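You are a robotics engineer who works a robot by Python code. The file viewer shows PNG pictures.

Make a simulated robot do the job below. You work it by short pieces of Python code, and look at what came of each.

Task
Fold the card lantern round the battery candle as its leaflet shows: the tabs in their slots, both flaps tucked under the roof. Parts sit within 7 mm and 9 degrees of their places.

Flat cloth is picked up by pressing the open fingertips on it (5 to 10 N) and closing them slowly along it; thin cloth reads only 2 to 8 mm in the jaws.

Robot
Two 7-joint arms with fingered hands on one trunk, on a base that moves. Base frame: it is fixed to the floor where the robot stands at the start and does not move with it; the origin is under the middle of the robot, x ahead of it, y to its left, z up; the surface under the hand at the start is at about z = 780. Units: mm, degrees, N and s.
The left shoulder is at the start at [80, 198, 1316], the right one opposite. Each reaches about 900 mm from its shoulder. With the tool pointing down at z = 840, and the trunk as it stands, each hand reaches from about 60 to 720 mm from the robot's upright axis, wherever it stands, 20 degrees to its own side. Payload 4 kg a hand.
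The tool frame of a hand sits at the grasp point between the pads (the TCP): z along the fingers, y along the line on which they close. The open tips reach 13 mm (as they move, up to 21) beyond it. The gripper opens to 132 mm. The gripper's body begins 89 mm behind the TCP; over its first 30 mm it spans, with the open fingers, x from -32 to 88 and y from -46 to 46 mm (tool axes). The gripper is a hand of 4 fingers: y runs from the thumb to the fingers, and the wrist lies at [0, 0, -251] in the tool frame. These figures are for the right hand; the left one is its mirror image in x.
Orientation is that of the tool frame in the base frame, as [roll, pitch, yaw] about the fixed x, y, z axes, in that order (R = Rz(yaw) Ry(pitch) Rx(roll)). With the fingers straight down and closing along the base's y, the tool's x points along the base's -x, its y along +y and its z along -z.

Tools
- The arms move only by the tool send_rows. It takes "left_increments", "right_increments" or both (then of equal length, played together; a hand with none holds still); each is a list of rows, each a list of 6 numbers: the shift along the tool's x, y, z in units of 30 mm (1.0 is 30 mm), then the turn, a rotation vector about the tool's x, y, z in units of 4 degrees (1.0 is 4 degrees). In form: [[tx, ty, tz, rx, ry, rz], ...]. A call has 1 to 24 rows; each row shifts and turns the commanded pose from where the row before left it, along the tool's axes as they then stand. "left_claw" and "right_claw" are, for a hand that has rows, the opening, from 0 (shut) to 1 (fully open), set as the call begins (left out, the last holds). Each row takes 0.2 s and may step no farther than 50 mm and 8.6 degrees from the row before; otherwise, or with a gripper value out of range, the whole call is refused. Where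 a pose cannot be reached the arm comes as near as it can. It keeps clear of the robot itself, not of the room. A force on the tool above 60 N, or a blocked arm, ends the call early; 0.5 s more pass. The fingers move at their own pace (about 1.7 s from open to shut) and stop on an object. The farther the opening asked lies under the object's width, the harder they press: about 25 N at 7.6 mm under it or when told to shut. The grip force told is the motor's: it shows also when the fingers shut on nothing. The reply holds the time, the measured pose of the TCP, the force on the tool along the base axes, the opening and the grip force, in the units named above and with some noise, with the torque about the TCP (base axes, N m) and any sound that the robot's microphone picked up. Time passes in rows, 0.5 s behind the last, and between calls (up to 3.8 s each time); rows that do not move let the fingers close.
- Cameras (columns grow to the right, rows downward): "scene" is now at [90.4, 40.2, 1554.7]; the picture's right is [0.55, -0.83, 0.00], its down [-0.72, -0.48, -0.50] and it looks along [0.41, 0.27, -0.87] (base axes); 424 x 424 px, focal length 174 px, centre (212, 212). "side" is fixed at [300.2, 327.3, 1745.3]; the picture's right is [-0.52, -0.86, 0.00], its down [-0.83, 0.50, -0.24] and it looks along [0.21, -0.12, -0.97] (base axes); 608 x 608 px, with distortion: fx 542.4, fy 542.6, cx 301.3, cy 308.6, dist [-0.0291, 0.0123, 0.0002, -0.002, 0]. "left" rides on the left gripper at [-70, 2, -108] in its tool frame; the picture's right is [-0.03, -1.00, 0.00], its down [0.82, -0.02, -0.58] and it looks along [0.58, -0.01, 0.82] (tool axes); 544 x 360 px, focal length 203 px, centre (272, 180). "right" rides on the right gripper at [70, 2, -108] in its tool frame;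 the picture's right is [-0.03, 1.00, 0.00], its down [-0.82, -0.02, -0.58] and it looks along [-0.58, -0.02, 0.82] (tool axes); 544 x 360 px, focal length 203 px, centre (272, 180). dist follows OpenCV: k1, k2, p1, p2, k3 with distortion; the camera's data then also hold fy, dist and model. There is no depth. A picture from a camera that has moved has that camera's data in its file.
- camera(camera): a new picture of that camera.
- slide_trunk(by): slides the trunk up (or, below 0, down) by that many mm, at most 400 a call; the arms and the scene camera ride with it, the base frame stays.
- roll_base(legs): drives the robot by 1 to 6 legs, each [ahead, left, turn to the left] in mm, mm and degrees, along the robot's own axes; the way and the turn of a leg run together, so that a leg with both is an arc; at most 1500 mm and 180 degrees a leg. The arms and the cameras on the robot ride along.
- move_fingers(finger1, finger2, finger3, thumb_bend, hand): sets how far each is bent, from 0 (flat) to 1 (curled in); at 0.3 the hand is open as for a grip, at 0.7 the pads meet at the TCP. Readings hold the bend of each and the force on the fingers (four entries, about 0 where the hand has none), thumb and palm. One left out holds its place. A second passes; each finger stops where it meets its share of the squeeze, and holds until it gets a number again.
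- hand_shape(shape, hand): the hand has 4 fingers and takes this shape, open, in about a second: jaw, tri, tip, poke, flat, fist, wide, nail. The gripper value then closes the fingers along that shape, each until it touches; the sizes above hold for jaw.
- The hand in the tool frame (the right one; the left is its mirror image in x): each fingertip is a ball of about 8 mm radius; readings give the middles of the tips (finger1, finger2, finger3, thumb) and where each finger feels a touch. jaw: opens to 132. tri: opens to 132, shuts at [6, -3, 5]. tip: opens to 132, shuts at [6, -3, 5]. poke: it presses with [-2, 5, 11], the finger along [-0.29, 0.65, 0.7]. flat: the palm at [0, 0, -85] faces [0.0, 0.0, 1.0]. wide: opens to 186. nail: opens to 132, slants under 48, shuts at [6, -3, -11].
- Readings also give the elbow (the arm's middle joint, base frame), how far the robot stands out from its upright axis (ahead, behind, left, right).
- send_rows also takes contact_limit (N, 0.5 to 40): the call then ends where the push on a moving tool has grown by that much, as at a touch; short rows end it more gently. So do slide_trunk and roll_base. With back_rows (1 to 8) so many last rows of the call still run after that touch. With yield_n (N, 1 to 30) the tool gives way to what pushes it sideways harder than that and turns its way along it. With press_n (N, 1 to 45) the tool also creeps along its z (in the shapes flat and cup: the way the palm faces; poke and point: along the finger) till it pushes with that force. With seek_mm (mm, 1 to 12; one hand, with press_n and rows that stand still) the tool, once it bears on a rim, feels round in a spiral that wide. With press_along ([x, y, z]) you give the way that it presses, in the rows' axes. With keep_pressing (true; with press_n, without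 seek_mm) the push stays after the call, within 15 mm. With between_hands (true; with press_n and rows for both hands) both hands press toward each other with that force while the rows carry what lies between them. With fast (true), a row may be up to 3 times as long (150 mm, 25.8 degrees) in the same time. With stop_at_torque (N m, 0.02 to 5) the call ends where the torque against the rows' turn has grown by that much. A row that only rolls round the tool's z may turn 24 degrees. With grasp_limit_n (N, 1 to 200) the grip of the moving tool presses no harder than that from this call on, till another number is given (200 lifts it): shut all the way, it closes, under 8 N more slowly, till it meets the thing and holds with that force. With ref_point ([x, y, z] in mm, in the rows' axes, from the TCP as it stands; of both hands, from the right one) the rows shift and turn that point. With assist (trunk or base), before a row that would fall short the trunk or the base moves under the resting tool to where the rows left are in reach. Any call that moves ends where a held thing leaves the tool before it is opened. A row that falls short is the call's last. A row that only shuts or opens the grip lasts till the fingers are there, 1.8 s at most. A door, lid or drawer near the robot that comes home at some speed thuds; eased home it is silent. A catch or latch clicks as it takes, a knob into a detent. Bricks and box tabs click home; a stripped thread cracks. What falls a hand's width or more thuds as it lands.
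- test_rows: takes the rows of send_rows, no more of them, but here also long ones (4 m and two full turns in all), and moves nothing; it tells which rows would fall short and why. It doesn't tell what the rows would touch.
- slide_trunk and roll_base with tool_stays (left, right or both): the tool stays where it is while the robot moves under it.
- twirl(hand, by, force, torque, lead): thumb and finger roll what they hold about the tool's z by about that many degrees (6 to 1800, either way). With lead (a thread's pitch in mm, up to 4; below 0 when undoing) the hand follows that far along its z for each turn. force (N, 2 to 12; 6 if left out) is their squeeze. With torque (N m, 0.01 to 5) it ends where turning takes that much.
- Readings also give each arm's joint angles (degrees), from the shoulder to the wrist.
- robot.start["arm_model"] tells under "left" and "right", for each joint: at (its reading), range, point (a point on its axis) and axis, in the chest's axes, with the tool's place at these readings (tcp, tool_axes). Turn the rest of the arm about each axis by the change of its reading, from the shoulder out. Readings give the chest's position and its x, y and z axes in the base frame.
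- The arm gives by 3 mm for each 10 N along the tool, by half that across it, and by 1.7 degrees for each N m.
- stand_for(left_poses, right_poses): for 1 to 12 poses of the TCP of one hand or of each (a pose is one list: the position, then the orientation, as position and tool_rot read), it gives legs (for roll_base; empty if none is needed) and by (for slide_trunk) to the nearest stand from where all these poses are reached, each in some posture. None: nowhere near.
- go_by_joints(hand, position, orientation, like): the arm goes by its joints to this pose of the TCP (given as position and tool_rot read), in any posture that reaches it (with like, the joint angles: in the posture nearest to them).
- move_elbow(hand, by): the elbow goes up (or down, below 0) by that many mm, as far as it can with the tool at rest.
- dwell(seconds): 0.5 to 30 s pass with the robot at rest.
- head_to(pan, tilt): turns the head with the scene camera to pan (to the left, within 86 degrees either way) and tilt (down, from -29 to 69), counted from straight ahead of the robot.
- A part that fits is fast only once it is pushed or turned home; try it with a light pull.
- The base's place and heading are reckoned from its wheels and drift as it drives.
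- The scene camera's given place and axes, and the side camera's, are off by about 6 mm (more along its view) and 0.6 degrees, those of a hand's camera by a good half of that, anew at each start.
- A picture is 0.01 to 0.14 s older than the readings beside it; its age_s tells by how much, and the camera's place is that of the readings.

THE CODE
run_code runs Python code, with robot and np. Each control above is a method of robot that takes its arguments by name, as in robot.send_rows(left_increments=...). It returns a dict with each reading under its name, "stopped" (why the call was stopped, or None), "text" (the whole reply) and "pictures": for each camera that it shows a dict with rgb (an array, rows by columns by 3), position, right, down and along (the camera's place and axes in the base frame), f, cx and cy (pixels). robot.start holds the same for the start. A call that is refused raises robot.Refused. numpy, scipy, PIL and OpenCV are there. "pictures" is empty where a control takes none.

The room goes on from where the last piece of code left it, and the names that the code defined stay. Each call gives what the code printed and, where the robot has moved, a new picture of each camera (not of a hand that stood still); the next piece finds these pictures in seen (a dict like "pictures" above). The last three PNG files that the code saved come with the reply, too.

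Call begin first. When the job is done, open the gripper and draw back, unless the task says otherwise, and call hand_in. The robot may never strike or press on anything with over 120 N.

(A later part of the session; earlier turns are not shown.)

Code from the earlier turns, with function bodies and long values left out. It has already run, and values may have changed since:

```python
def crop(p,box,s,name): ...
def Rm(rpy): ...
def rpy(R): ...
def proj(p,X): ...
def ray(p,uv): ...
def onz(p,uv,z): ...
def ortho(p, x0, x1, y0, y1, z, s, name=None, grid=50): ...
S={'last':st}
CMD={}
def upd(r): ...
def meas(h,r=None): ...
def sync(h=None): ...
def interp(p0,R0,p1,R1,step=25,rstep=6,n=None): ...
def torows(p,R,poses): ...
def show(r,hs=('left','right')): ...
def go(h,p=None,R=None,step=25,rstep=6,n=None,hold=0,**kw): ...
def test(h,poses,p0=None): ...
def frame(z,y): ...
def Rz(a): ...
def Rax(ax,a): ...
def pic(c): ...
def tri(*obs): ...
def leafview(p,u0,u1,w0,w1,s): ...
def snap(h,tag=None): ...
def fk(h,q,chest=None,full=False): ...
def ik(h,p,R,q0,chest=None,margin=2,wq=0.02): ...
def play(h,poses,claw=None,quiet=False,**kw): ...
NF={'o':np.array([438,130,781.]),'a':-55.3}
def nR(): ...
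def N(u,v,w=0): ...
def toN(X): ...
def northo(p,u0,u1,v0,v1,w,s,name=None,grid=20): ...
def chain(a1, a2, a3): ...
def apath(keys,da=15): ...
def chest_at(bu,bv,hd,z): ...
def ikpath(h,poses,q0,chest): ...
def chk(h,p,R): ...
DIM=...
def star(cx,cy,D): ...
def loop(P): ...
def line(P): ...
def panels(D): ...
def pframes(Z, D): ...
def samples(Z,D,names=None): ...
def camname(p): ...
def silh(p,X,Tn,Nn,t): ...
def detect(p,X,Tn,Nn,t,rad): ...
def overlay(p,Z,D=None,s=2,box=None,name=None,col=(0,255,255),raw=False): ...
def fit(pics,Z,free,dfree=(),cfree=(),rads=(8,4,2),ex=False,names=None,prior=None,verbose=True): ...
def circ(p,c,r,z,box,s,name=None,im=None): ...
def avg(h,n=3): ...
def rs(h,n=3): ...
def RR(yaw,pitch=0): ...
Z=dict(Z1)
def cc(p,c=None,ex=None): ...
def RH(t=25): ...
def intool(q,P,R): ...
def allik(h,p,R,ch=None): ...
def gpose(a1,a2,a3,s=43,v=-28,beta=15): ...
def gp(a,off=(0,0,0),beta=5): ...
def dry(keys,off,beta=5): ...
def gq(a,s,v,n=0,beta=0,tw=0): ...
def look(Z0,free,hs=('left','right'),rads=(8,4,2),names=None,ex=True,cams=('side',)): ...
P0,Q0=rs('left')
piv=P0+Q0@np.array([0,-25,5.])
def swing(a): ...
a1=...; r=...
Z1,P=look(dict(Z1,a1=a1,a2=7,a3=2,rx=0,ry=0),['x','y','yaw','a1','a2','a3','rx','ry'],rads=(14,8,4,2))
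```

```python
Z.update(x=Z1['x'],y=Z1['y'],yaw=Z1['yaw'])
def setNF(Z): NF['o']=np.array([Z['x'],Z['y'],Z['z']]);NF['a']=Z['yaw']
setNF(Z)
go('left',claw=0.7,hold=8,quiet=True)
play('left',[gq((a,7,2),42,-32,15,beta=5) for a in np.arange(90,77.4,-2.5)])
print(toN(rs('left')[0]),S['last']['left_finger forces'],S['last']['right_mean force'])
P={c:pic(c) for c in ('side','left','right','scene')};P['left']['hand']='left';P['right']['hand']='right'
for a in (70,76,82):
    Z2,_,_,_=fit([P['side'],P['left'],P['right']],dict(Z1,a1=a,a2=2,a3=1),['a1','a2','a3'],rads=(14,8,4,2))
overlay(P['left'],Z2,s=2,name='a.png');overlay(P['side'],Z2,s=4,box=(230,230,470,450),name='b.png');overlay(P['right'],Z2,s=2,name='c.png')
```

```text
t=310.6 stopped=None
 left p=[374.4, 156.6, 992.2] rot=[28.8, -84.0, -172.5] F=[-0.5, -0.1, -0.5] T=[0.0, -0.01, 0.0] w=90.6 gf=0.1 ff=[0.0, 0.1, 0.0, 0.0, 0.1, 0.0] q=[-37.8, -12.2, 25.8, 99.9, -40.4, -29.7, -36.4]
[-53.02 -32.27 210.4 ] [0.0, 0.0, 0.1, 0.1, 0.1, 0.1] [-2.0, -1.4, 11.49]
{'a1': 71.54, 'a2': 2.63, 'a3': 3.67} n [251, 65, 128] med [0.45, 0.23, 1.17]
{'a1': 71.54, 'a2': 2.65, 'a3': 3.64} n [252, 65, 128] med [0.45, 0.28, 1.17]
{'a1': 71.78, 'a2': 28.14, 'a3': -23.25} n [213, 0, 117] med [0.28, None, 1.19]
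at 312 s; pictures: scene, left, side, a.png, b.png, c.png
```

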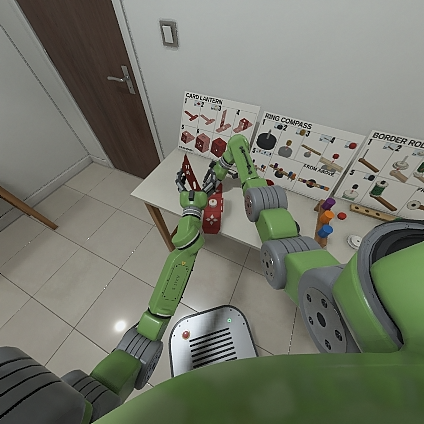

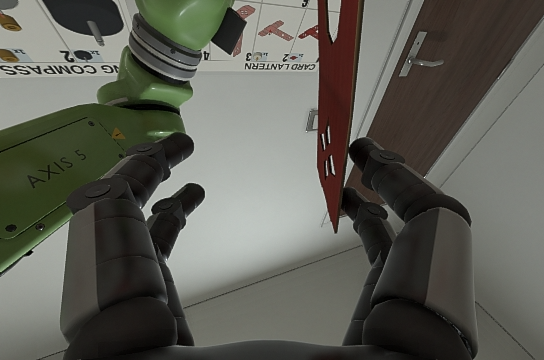

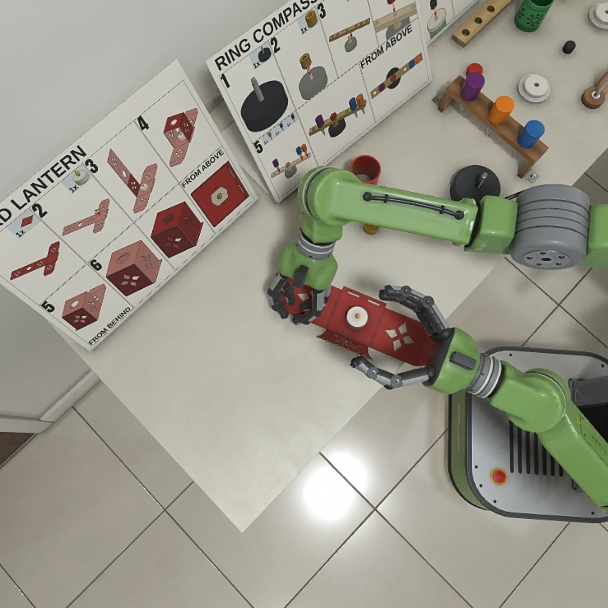

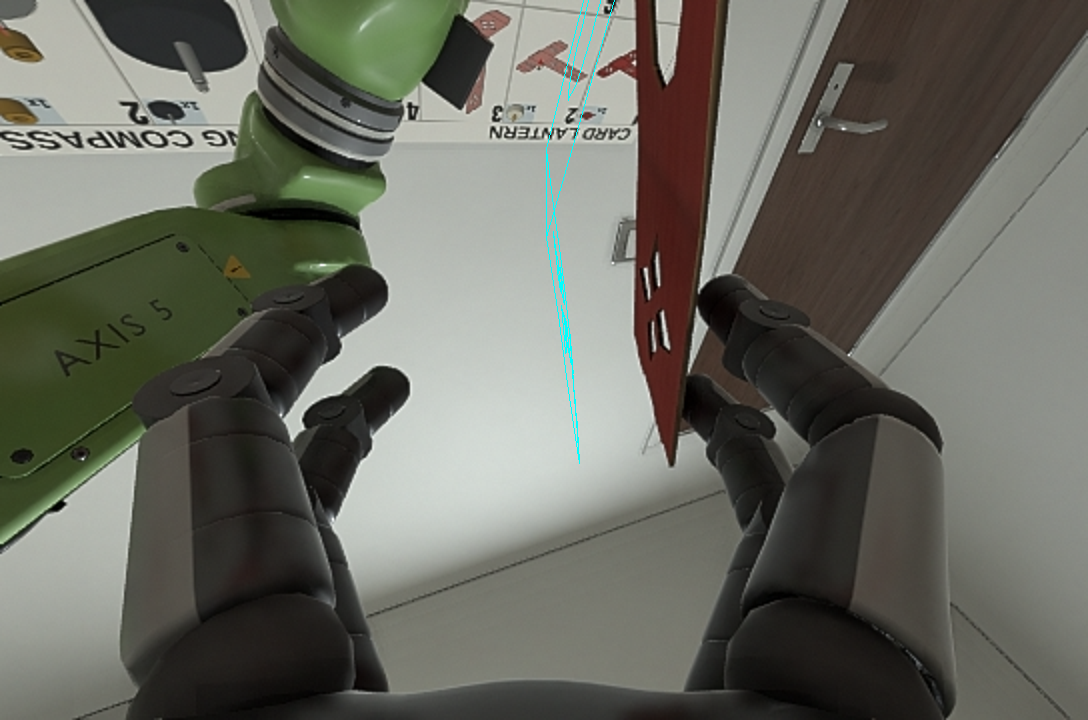

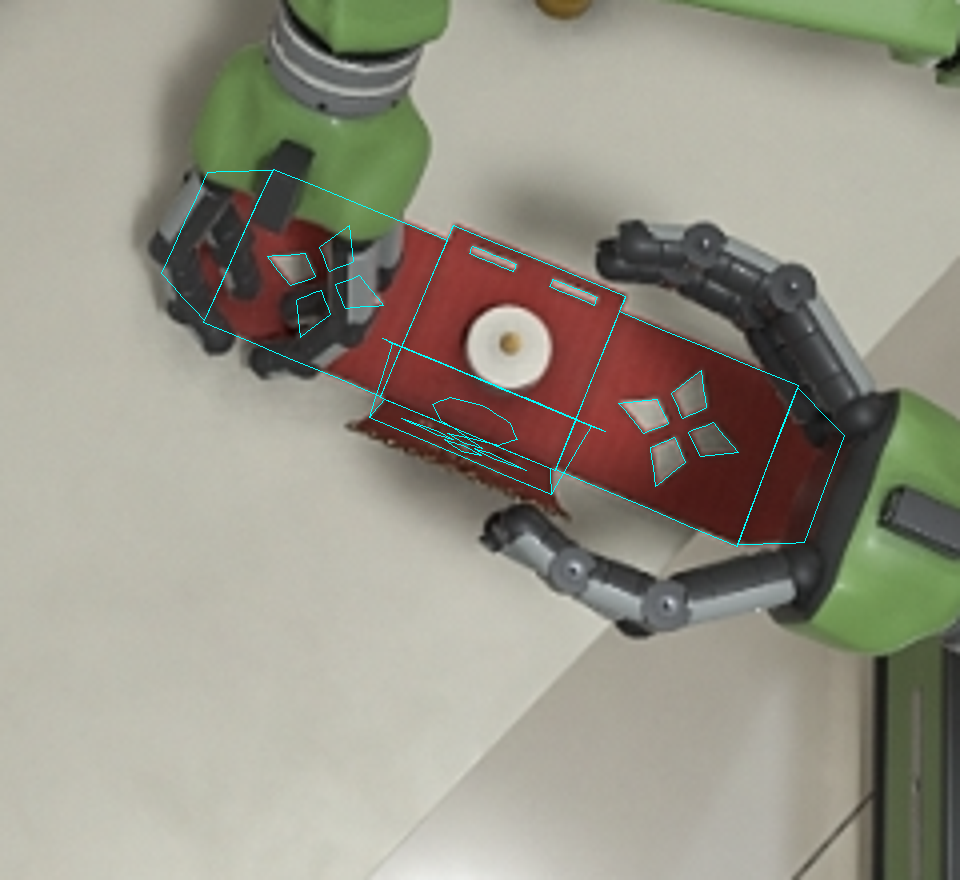

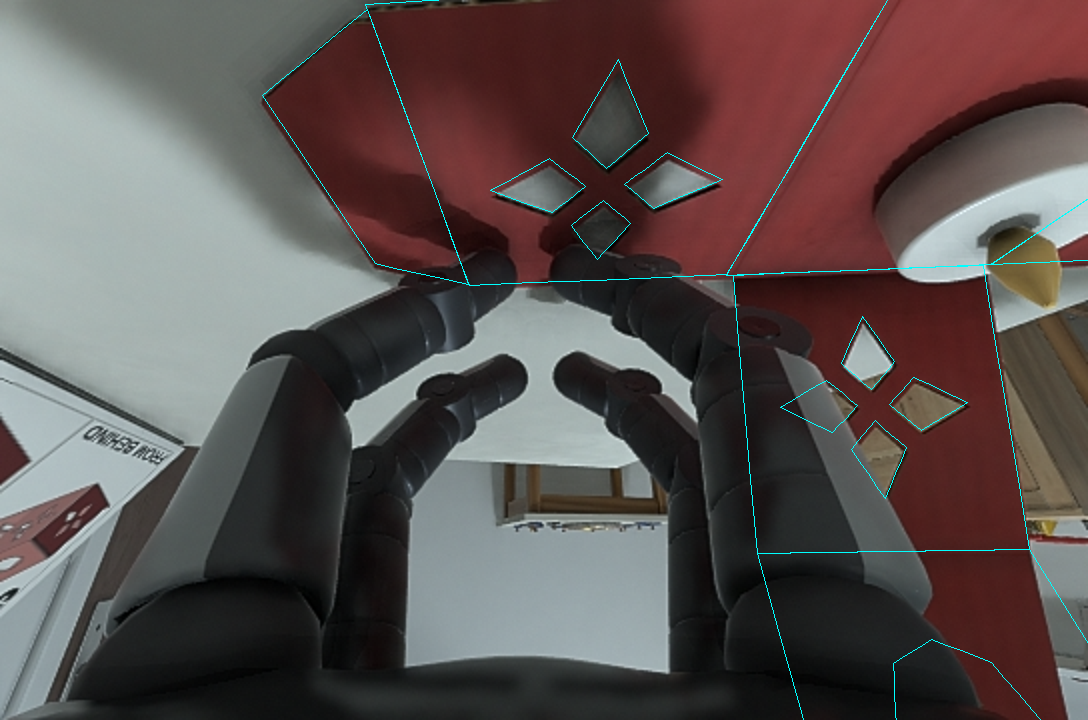

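```python
go('left',claw=0.25,hold=8,quiet=True)
play('left',[gq((a,7,2),42,-31,15,beta=5) for a in np.arange(80,88,2.5)],quiet=True)
rs('left')
go('left',*gq((88,8,3),42,-31,6,beta=5),n=6,claw=0.1,hold=3)
print(toN(rs('left')[0]),toN(gq((88,8,3),42,-31,6,beta=5)[0]))
go('left',*gq((88,8,3),42,-31,0,beta=5),n=3,hold=2)
print(toN(rs('left')[0]),toN(gq((88,8,3),42,-31,0,beta=5)[0]))
r=go('left',claw=0,hold=8,grasp_limit_n=10)
print(r['text'])
Z1,P=look(dict(Z,a1=88,a2=8,a3=3),['x','y','yaw','a1','a2','a3'],rads=(10,5,2))
def ingrip(Z1,h='left'):
    o,R=pframes(Z1,DIM)['front'];p,Q=meas(h);return R.T@(p-o),rpy(R.T@Q)
print(ingrip(Z1))
overlay(P['left'],Z1,s=2,name='a.png');overlay(P['side'],Z1,s=4,box=(230,230,470,450),name='b.png')
```

```text
t=319.9 stopped=None
 left p=[392.2, 133.1, 993.8] rot=[-63.0, -79.8, -81.3] F=[-0.1, 1.2, 0.5] T=[0.01, 0.02, 0.01] w=12.2 gf=0.0 ff=[0.0, 0.0, 0.1, 0.1, 0.0, 0.0] q=[-42.0, -11.0, 27.1, 97.5, -42.9, -32.8, -44.9]
[-23.5  -32.07 212.27] [-22.58 -31.   210.45]
t=322.5 stopped=None
 left p=[391.4, 137.4, 991.5] rot=[-60.6, -79.5, -83.6] F=[-0.5, -0.1, -0.2] T=[0.01, 0.01, -0.01] w=12.2 gf=0.0 ff=[0.0, 0.0, 0.0, 0.0, 0.0, 0.0] q=[-41.2, -11.0, 26.8, 97.5, -43.5, -31.5, -44.9]
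[-27.36 -30.23 209.9 ] [-28.51 -31.   211.39]
t=326.2 stopped=None
 left p=[391.8, 137.5, 991.6] rot=[-60.7, -79.6, -83.5] F=[0.8, 0.6, 0.2] T=[-0.01, -0.02, 0.01] w=0.0 gf=10.0 ff=[8.5, 8.3, 8.4, 0.0, 8.7, 0.0] q=[-41.2, -10.9, 26.8, 97.4, -43.4, -31.5, -44.9]
clock: 326.2
left_position: [391.8, 137.5, 991.6]
left_tool_rot: [-60.7, -79.6, -83.5]
left_force: [0.8, 0.6, 0.2]
left_mean force: [0.47, 0.5, 0.16]
left_torque: [-0.01, -0.02, 0.01]
left_gripper_width: 0.0
left_finger_force: 10.0
left_shape: jaw
left_bend: [0.7, 0.71, 0.71, 0.7]
left_finger forces: [8.5, 8.3, 8.4, 0.0, 8.7, 0.0]
left_fingertips: [[-17.6, 7.0, 5.6], [18.1, 6.9, 5.3], [18.1, -5.6, 5.1], [-18.5, -5.4, 5.5]]
left_touch: [[-19.0, 2.8, 5.0], [18.2, 0.3, 5.3], [19.2, -1.3, 4.8], [-18.0, -0.1, 5.3]]
left_joint angles: [-41.2, -10.9, 26.8, 97.4, -43.4, -31.5, -44.9]
left_elbow: [-97.6, -80.1, 880.2]
right_position: [497.6, 221.4, 806.5]
right_tool_rot: [-179.7, 30.0, -55.0]
right_force: [-1.7, -2.0, 11.6]
right_mean force: [-1.46, -0.91, 10.65]
right_still pressing with: 10
right_torque: [-0.19, -0.01, -0.05]
right_gripper_width: 7.4
right_finger_force: 0.1
right_shape: jaw
right_bend: [0.68, 0.67, 0.68, 0.68]
right_finger forces: [10.2, 0.0, 0.0, 0.0, 3.4, 0.0]
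right_fingertips: [[17.7, 11.5, 5.3], [-18.1, 11.8, 4.7], [-18.3, -11.8, 5.6], [19.0, -10.5, 5.0]]
right_touch: [[23.0, 10.5, 13.6], -, -, [23.1, -13.0, 14.1]]
right_joint angles: [7.3, 39.2, 33.4, 18.9, 60.8, -101.8, -136.4]
right_elbow: [362.1, -108.0, 1053.3]
left joints allow a turn about the tool's z of: [180.0, -220.0]
trunk travel left (down, up): [-608.0, 232.0]
robot x, y, heading: [-23.9, -271.5, 55.7]
stands out: [757.0, 275.0, 297.0, 332.0]
chest position: [-27.2, -268.3, 1199.1]
chest axes: [[0.5671, 0.8237, -0.001], [-0.8237, 0.5671, 0.0003], [0.0008, 0.0006, 1.0]]
head pan, tilt: [-15.1, 55.1]
stops so far: 1
{'x': 431.79, 'y': 133.15, 'yaw': -53.79, 'a1': 90.14, 'a2': 5.75, 'a3': 1.9} n [128, 29, 115] med [0.19, 0.16, 0.2]
(array([40.3 , 29.7 , -0.74]), array([89.88, -1.25,  5.13]))
at 326 s; pictures: scene, left, side, a.png, b.png
```

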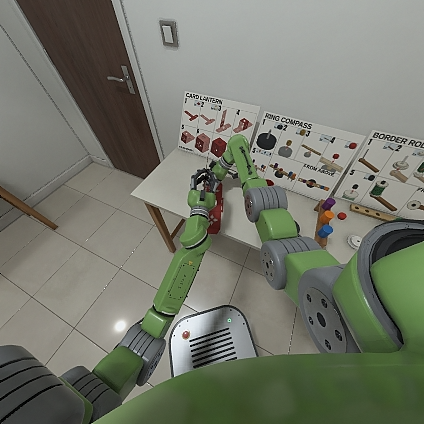

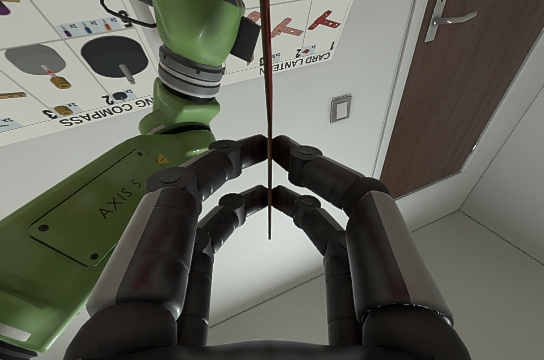

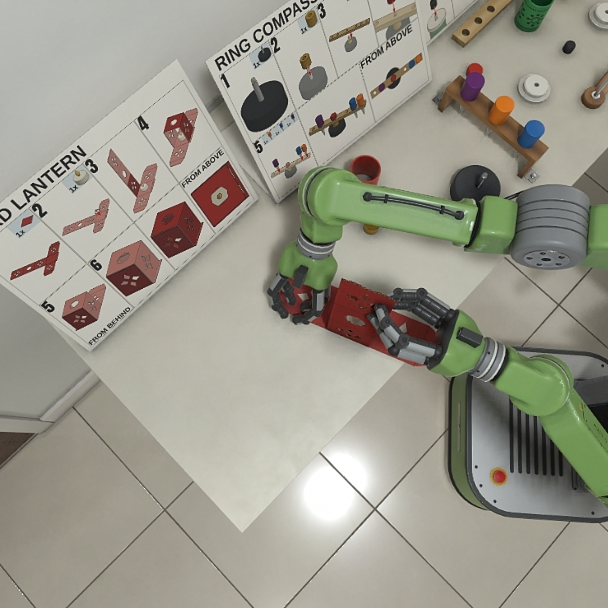

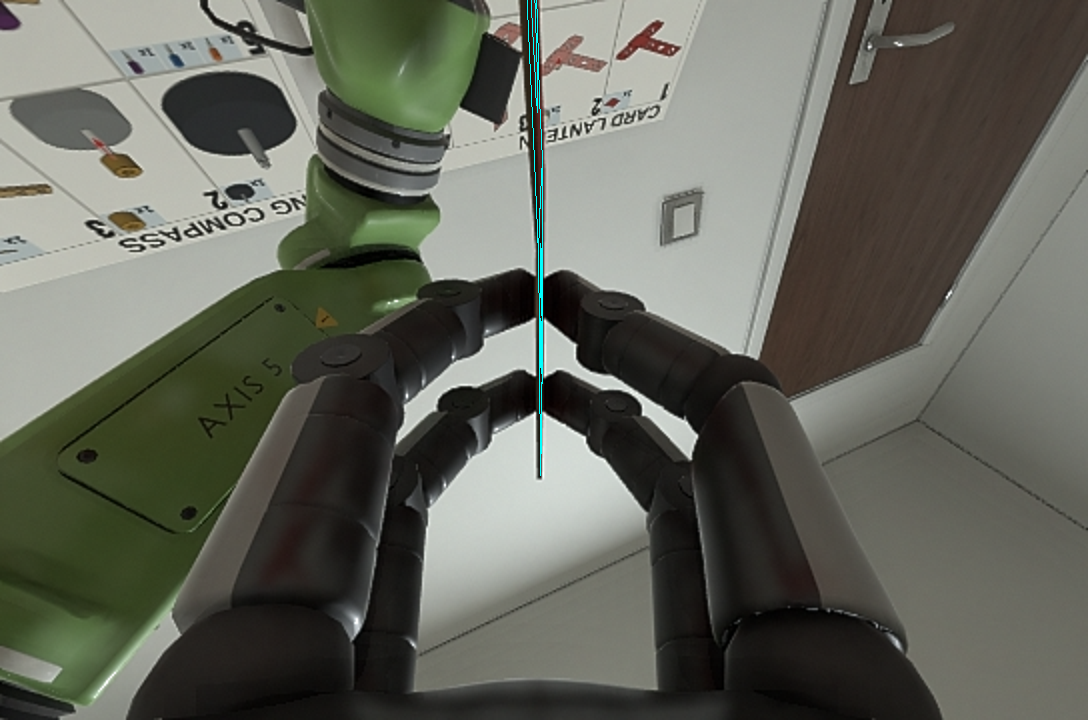

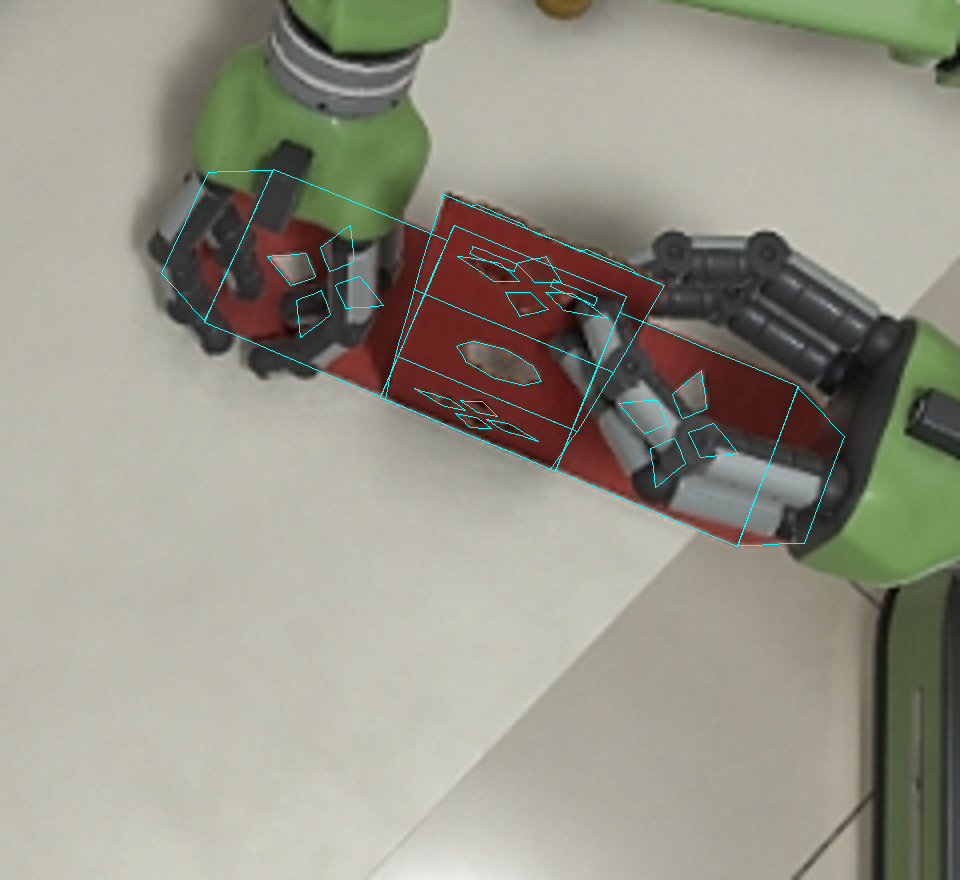

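```python
Z.update(Z1);setNF(Z)
def setgrip(Z1):
    o,R=pframes(Z1,DIM)['front'];p,Q=rs('left');S['grip']=(R.T@(p-o),R.T@Q);print('grip',S['grip'][0],rpy(S['grip'][1]))
setgrip(Z1)
def fp(a):
    o,R=pframes(dict(Z,a1=a[0],a2=a[1],a3=a[2],rx=0,ry=0),DIM)['front'];return o+R@S['grip'][0],R@S['grip'][1]
def fold(a0,a1,da=2.5,lim=6):
    ps=[fp(a) for a in apath([a0,a1],da)[1:]]
    r=play('left',ps,quiet=True,contact_limit=lim)
    r2=upd(robot.dwell(seconds=1));pm,Rq=meas('left')
    print(a1,r['stopped'],'err',(toN(pm)-toN(ps[-1][0])).round(1),'F',(np.array(r2['left_mean force'])@nR()).round(2),'T',r2['left_torque'],r2['left_joint angles'],'RF',r2['right_mean force'],r2['chest position'][2],r2['left_finger forces'])
    return not (r['stopped'] or r.get('short'))
ok=fold((Z1['a1'],Z1['a2'],Z1['a3']),(87,26,15))
if ok: ok=fold((87,26,15),(86,28,55))
Z1,P=look(dict(Z,a1=86,a2=28,a3=55),['x','y','yaw','a1','a2','a3'],rads=(10,5,2))
print(ingrip(Z1))
overlay(P['left'],Z1,s=2,name='a.png');overlay(P['side'],Z1,s=4,box=(230,230,470,450),name='b.png')
```

```text
grip [40.3  29.7  -0.74] [89.88 -1.25  5.13]
(87, 26, 15) None err [-0.3  0.2 -0.2] F [0.32 1.6  0.59] T [-0.03, -0.03, -0.03] [-45.4, -11.0, 29.5, 92.2, -48.7, -32.1, -69.0] RF [-1.41, -0.54, 10.46] 1200.4 [8.9, 8.0, 8.6, 0.1, 8.5, 0.0]
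(86, 28, 55) None err [ 0.5  0.5 -0.5] F [0.18 1.62 0.19] T [-0.09, -0.05, -0.01] [-46.4, -14.7, 37.4, 84.4, -47.9, -31.5, -109.5] RF [-1.15, -1.62, 10.77] 1200.4 [9.8, 7.7, 8.8, 0.0, 8.2, 0.0]
{'x': 431.29, 'y': 132.17, 'yaw': -53.82, 'a1': 85.57, 'a2': 29.04, 'a3': 55.81} n [256, 124, 118] med [0.18, 0.28, 0.19]
(array([40.19, 28.18, -1.64]), array([89.97,  0.56,  4.9 ]))
at 337 s; pictures: scene, left, side, a.png, b.png
```

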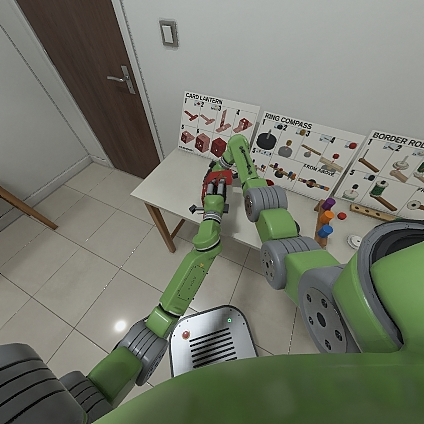

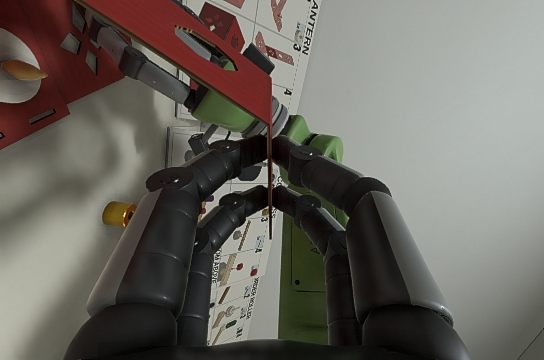

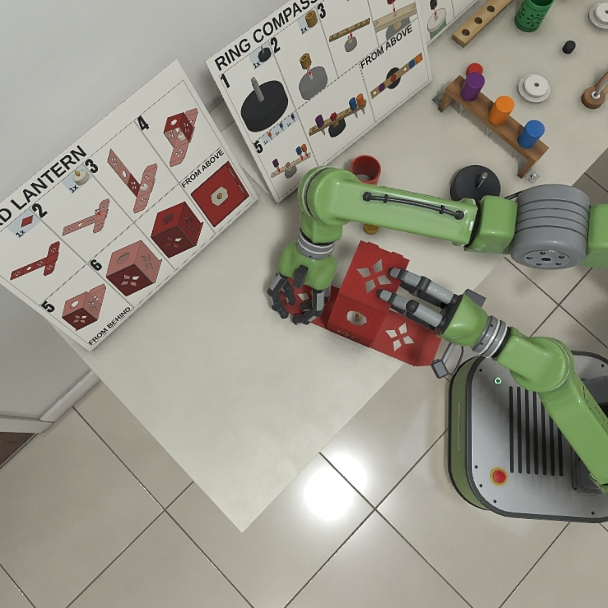

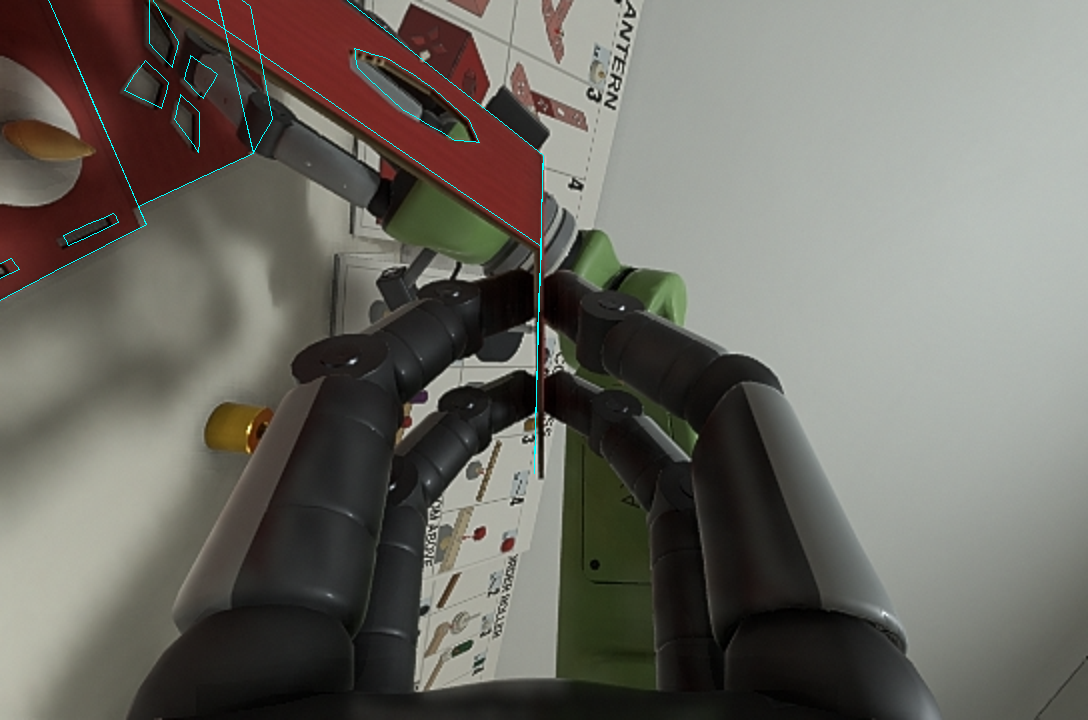

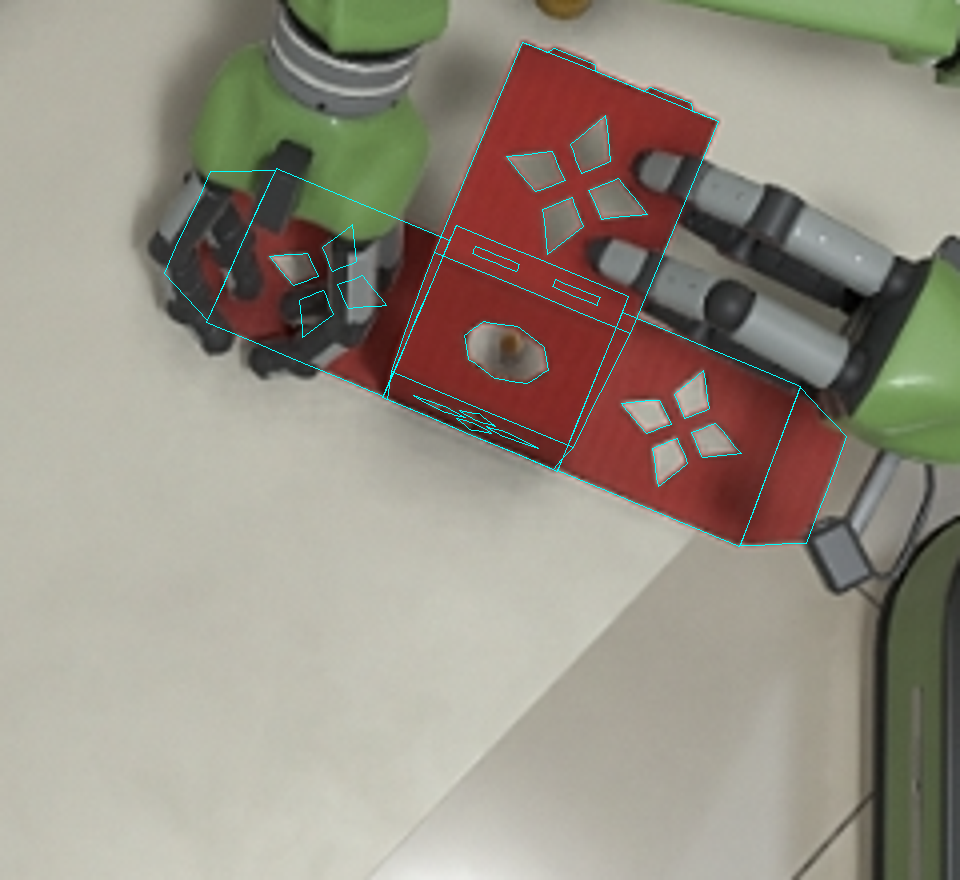

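```python
Z2,_,_,E=fit(list(P.values()),dict(Z1,rx=0,ry=0),['x','y','z','yaw','a1','a2','a3','rx','ry','bf','bn'],rads=(4,2),ex=True);print(ingrip(Z2),E)
for i in range(3):
    go('left',CMD['left'][0]+nR()@np.array([0,1.2,0]),n=2,quiet=True)
    r2=upd(robot.dwell(seconds=2));F=np.array(r2['left_mean force'])@nR()
    print(toN(r2['left_position']),F,r2['left_torque'],np.array(r2['right_mean force'])@nR())
    if F[1]<0.5: break
Z1,P=look(Z1,['x','y','yaw','a1','a2','a3'],rads=(5,2));print(ingrip(Z1))
overlay(P['left'],Z1,s=2,name='a.png')
```

```text
{'x': 431.26, 'y': 132.08, 'z': 781.62, 'yaw': -53.77, 'a1': 85.05, 'a2': 28.89, 'a3': 53.46, 'rx': 0.12, 'ry': 0.44, 'bf': -0.1, 'bn': 0.46} n [254, 113, 118] med [0.17, 0.25, 0.17]
(array([40.47, 27.77,  0.63]), array([89.62, -2.01,  4.94])) [[-0.03 -0.07  0.06 -0.02  0.03 -0.  ]
 [ 0.51  1.    0.88  0.09 -0.17  0.06]
 [-0.48 -0.93 -0.94 -0.05 -0.04  0.1 ]]
[ 24.75 -28.4  172.4 ] [0.16 0.25 0.16] [-0.06, 0.0, 0.03] [ 0.57 -1.    9.51]
{'x': 431.18, 'y': 132.86, 'yaw': -53.89, 'a1': 86.16, 'a2': 26.82, 'a3': 54.8} n [252, 106, 116] med [0.14, 0.22, 0.16]
(array([40.71, 27.69,  0.01]), array([89.76, -2.08,  4.84]))
at 339 s; pictures: scene, side, a.png
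```

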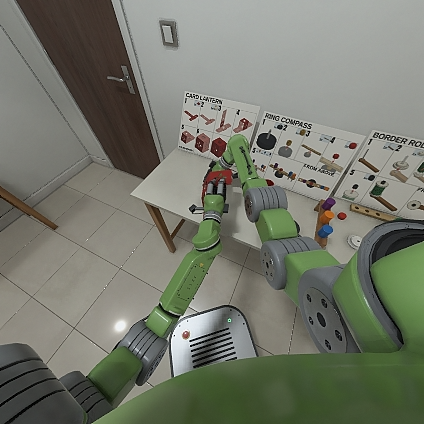

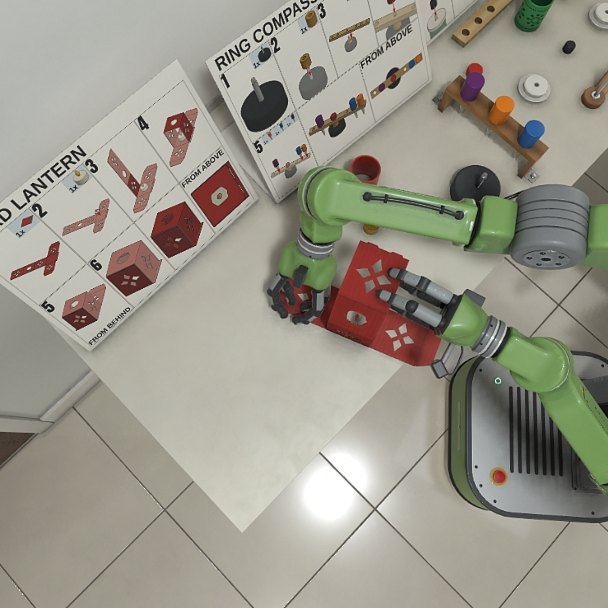

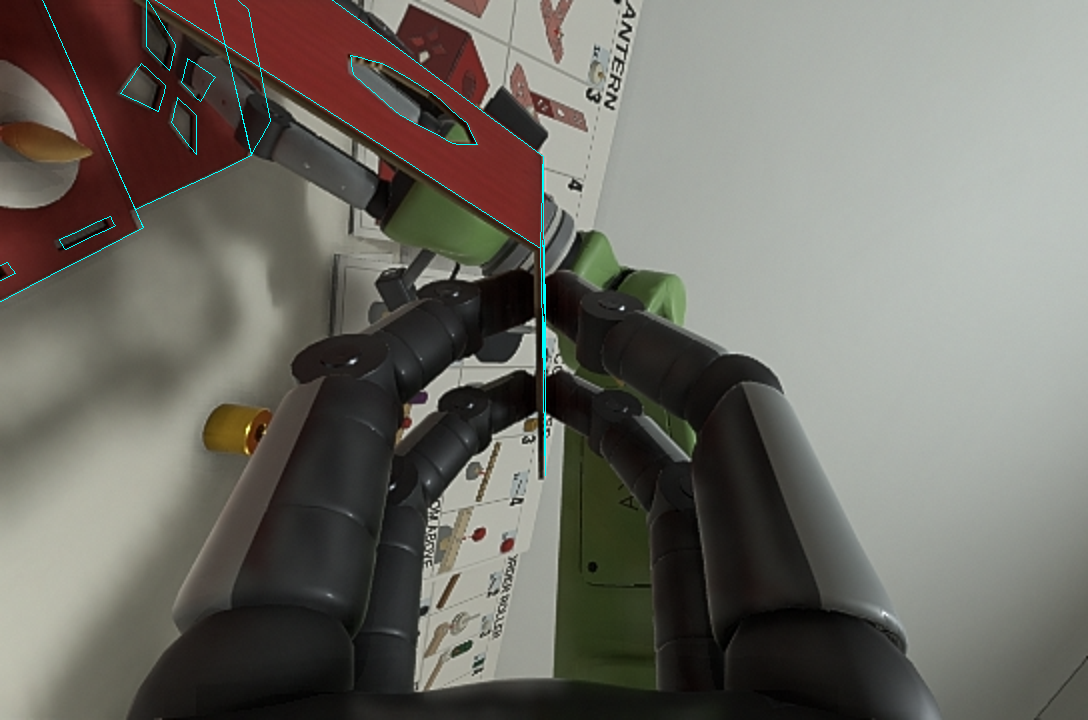

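```python
r=upd(robot.move_elbow(hand='left',by=40));print(r['left_joint angles'],r['chest position'],toN(r['left_position']),r['left_force'],r.get('right_still pressing with'))
Z.update(Z1);setNF(Z)
g0=S['grip'];S['grip']=(np.array([40.5,28.0,-0.7]),g0[1])
rs('left');print(toN(CMD['left'][0]),toN(fp((86,27,55))[0]),np.array(S['last']['left_mean force'])@nR())
ok=fold((86,27,55),(86,35,95))
if ok: ok=fold((86,35,95),(87,55,105))
Z1,P=look(dict(Z,a1=87,a2=55,a3=105),['x','y','yaw','a1','a2','a3'],rads=(10,5,2))
print(ingrip(Z1))
overlay(P['left'],Z1,s=2,name='a.png');overlay(P['side'],Z1,s=4,box=(230,230,470,450),name='b.png');overlay(P['right'],Z1,s=2,name='c.png')
```

```text
[-46.3, -18.6, 44.2, 74.7, -61.2, -27.7, -96.9] [-28.3, -269.2, 1227.9] [ 24.35 -28.6  172.2 ] [0.7, 0.6, 0.3] 10
[ 24.72 -27.87 172.43] [ 24.39 -28.   172.86] [0.28 0.47 0.32]
(86, 35, 95) None err [ 0.7 -0.7 -0.9] F [0.38 0.21 0.25] T [-0.03, -0.01, -0.01] [-47.1, -22.2, 53.4, 62.5, -67.4, -28.3, -135.5] RF [-1.33, -0.46, 10.96] 1227.6 [9.8, 8.0, 8.7, 0.0, 9.6, 0.0]
(87, 55, 105) None err [ 0.2 -0.5 -1. ] F [ 0.36 -0.62  0.4 ] T [-0.04, -0.03, -0.01] [-49.3, -20.4, 54.5, 53.9, -75.7, -32.5, -154.3] RF [-0.44, -0.72, 9.63] 1227.6 [9.8, 8.4, 8.9, 0.0, 9.7, 0.0]
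{'x': 431.82, 'y': 133.34, 'yaw': -53.98, 'a1': 86.97, 'a2': 55.78, 'a3': 104.75} n [204, 104, 119] med [0.18, 0.24, 0.17]
(array([40.52, 29.26, -0.65]), array([89.99, -0.84,  5.  ]))
at 352 s; pictures: scene, left, side, a.png, b.png, c.png
```

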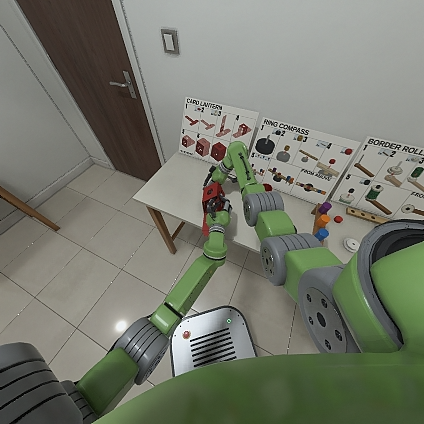

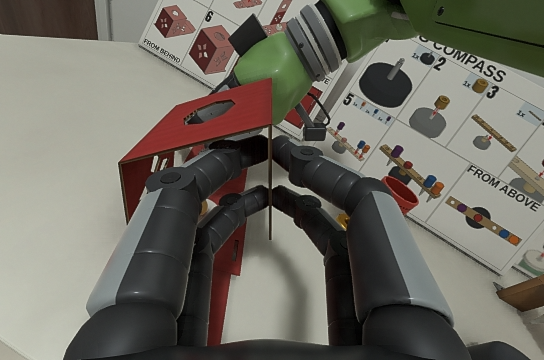

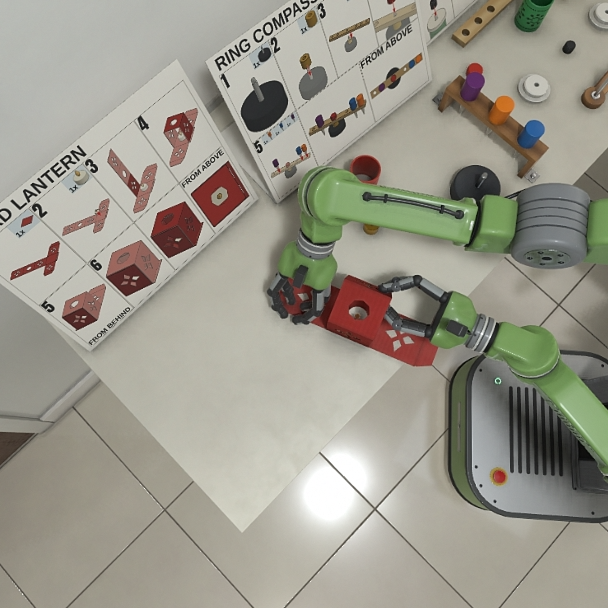

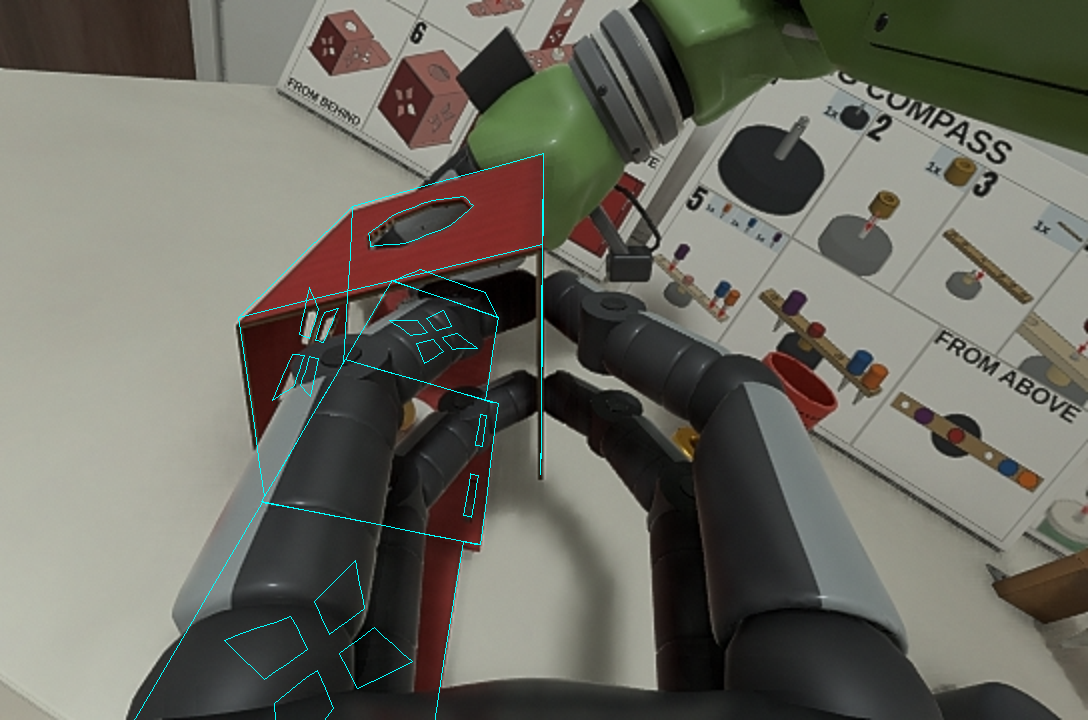

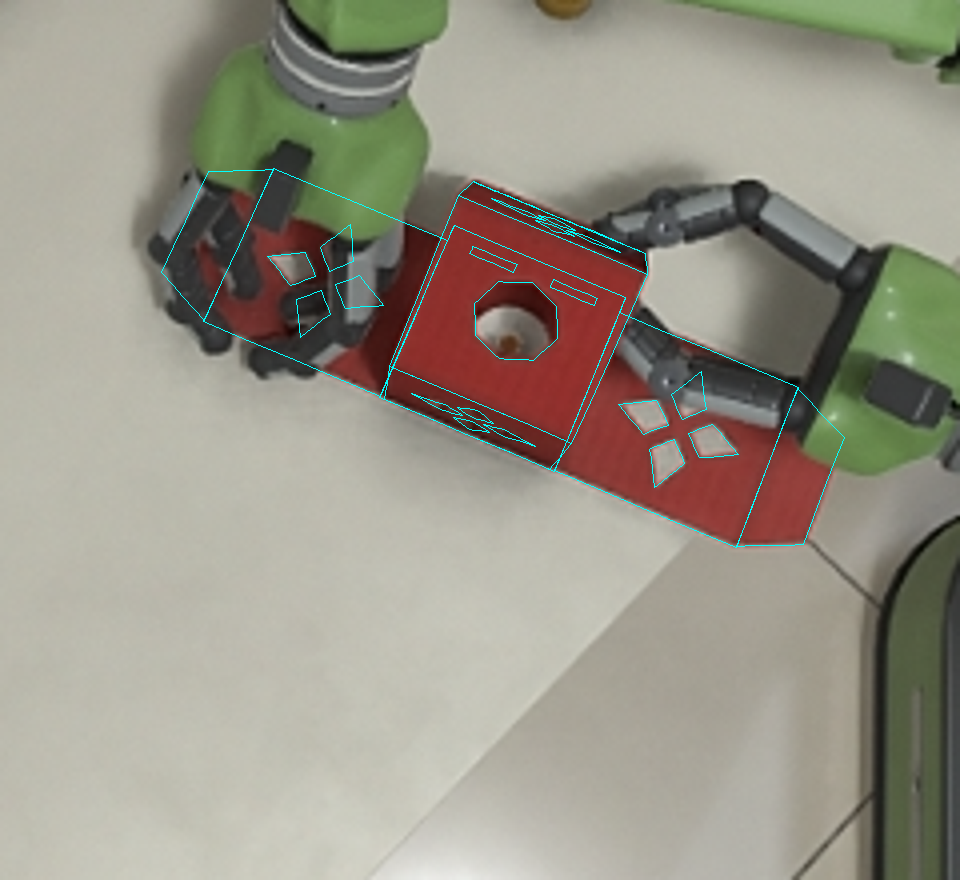

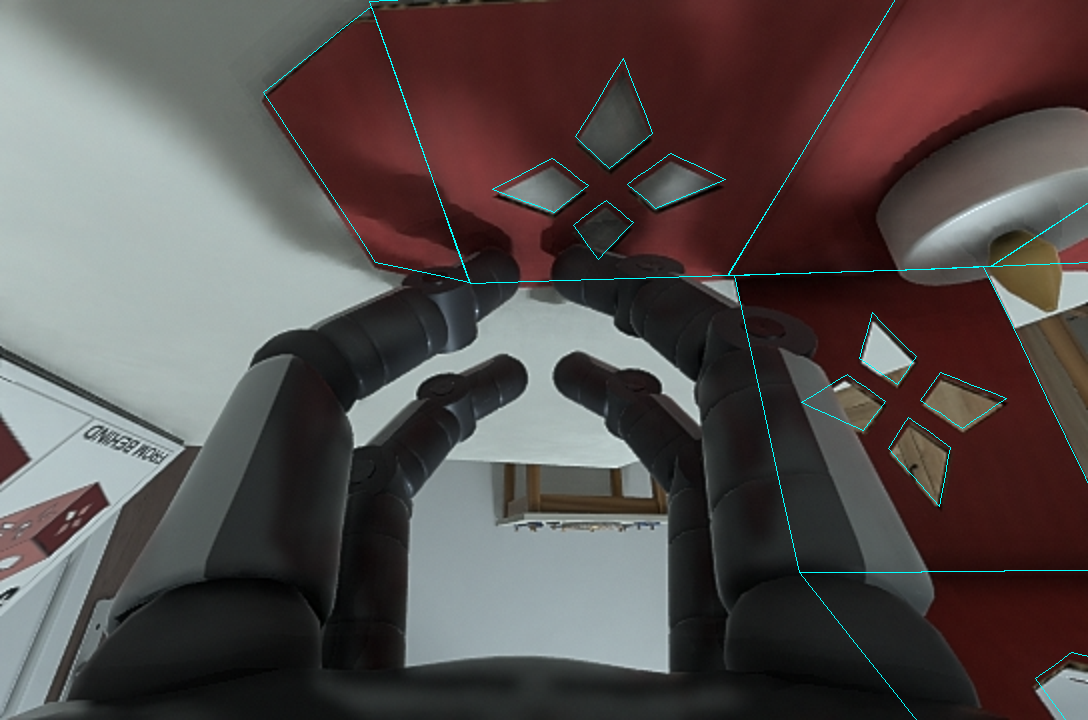

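```python
Z.update(Z1);setNF(Z);S['grip']=(np.array([40.5,28.8,-0.7]),g0[1]);rs('left')
ok=fold((87,55,105),(89,72,105))
if ok: ok=fold((89,72,105),(90,84,96),da=1.5)
Z1,P=look(dict(Z,a1=90,a2=84,a3=96),['x','y','yaw','a1','a2','a3'],rads=(6,3,2))
def tabpos(Z1):
    F=pframes(Z1,DIM);o,R=F['front'];return F['floor'][1].T@(o+R[:,0]*(DIM['Hf']+DIM['tab'])-F['floor'][0])
print(ingrip(Z1),tabpos(Z1))
overlay(P['left'],Z1,s=2,name='a.png');crop(P['left'],(222,170,322,270),10,'b.png');overlay(P['right'],Z1,s=2,name='c.png')
```

```text
(89, 72, 105) None err [0.5 1.  0.8] F [ 0.04 -0.9   0.4 ] T [-0.05, 0.0, 0.0] [-50.6, -17.5, 52.6, 48.4, -82.3, -35.6, -163.5] RF [-0.78, -0.1, 10.53] 1227.6 [9.7, 8.6, 9.0, 0.0, 9.4, 0.0]
(90, 84, 96) None err [ 0.5  1.3 -1.4] F [-0.09 -0.45 -0.12] T [-0.02, 0.02, 0.0] [-51.2, -14.9, 49.3, 46.5, -85.6, -36.9, -162.8] RF [-1.09, -0.14, 10.95] 1227.6 [9.7, 8.6, 8.9, 0.0, 9.7, 0.0]
{'x': 431.85, 'y': 132.85, 'yaw': -53.92, 'a1': 90.47, 'a2': 83.03, 'a3': 96.83} n [157, 126, 116] med [0.22, 0.28, 0.2]
(array([42.64, 27.25, -0.34]), array([89.95, -1.06,  5.11])) [40.08 -0.    7.68]
at 360 s; pictures: scene, left, side, a.png, b.png, c.png
```

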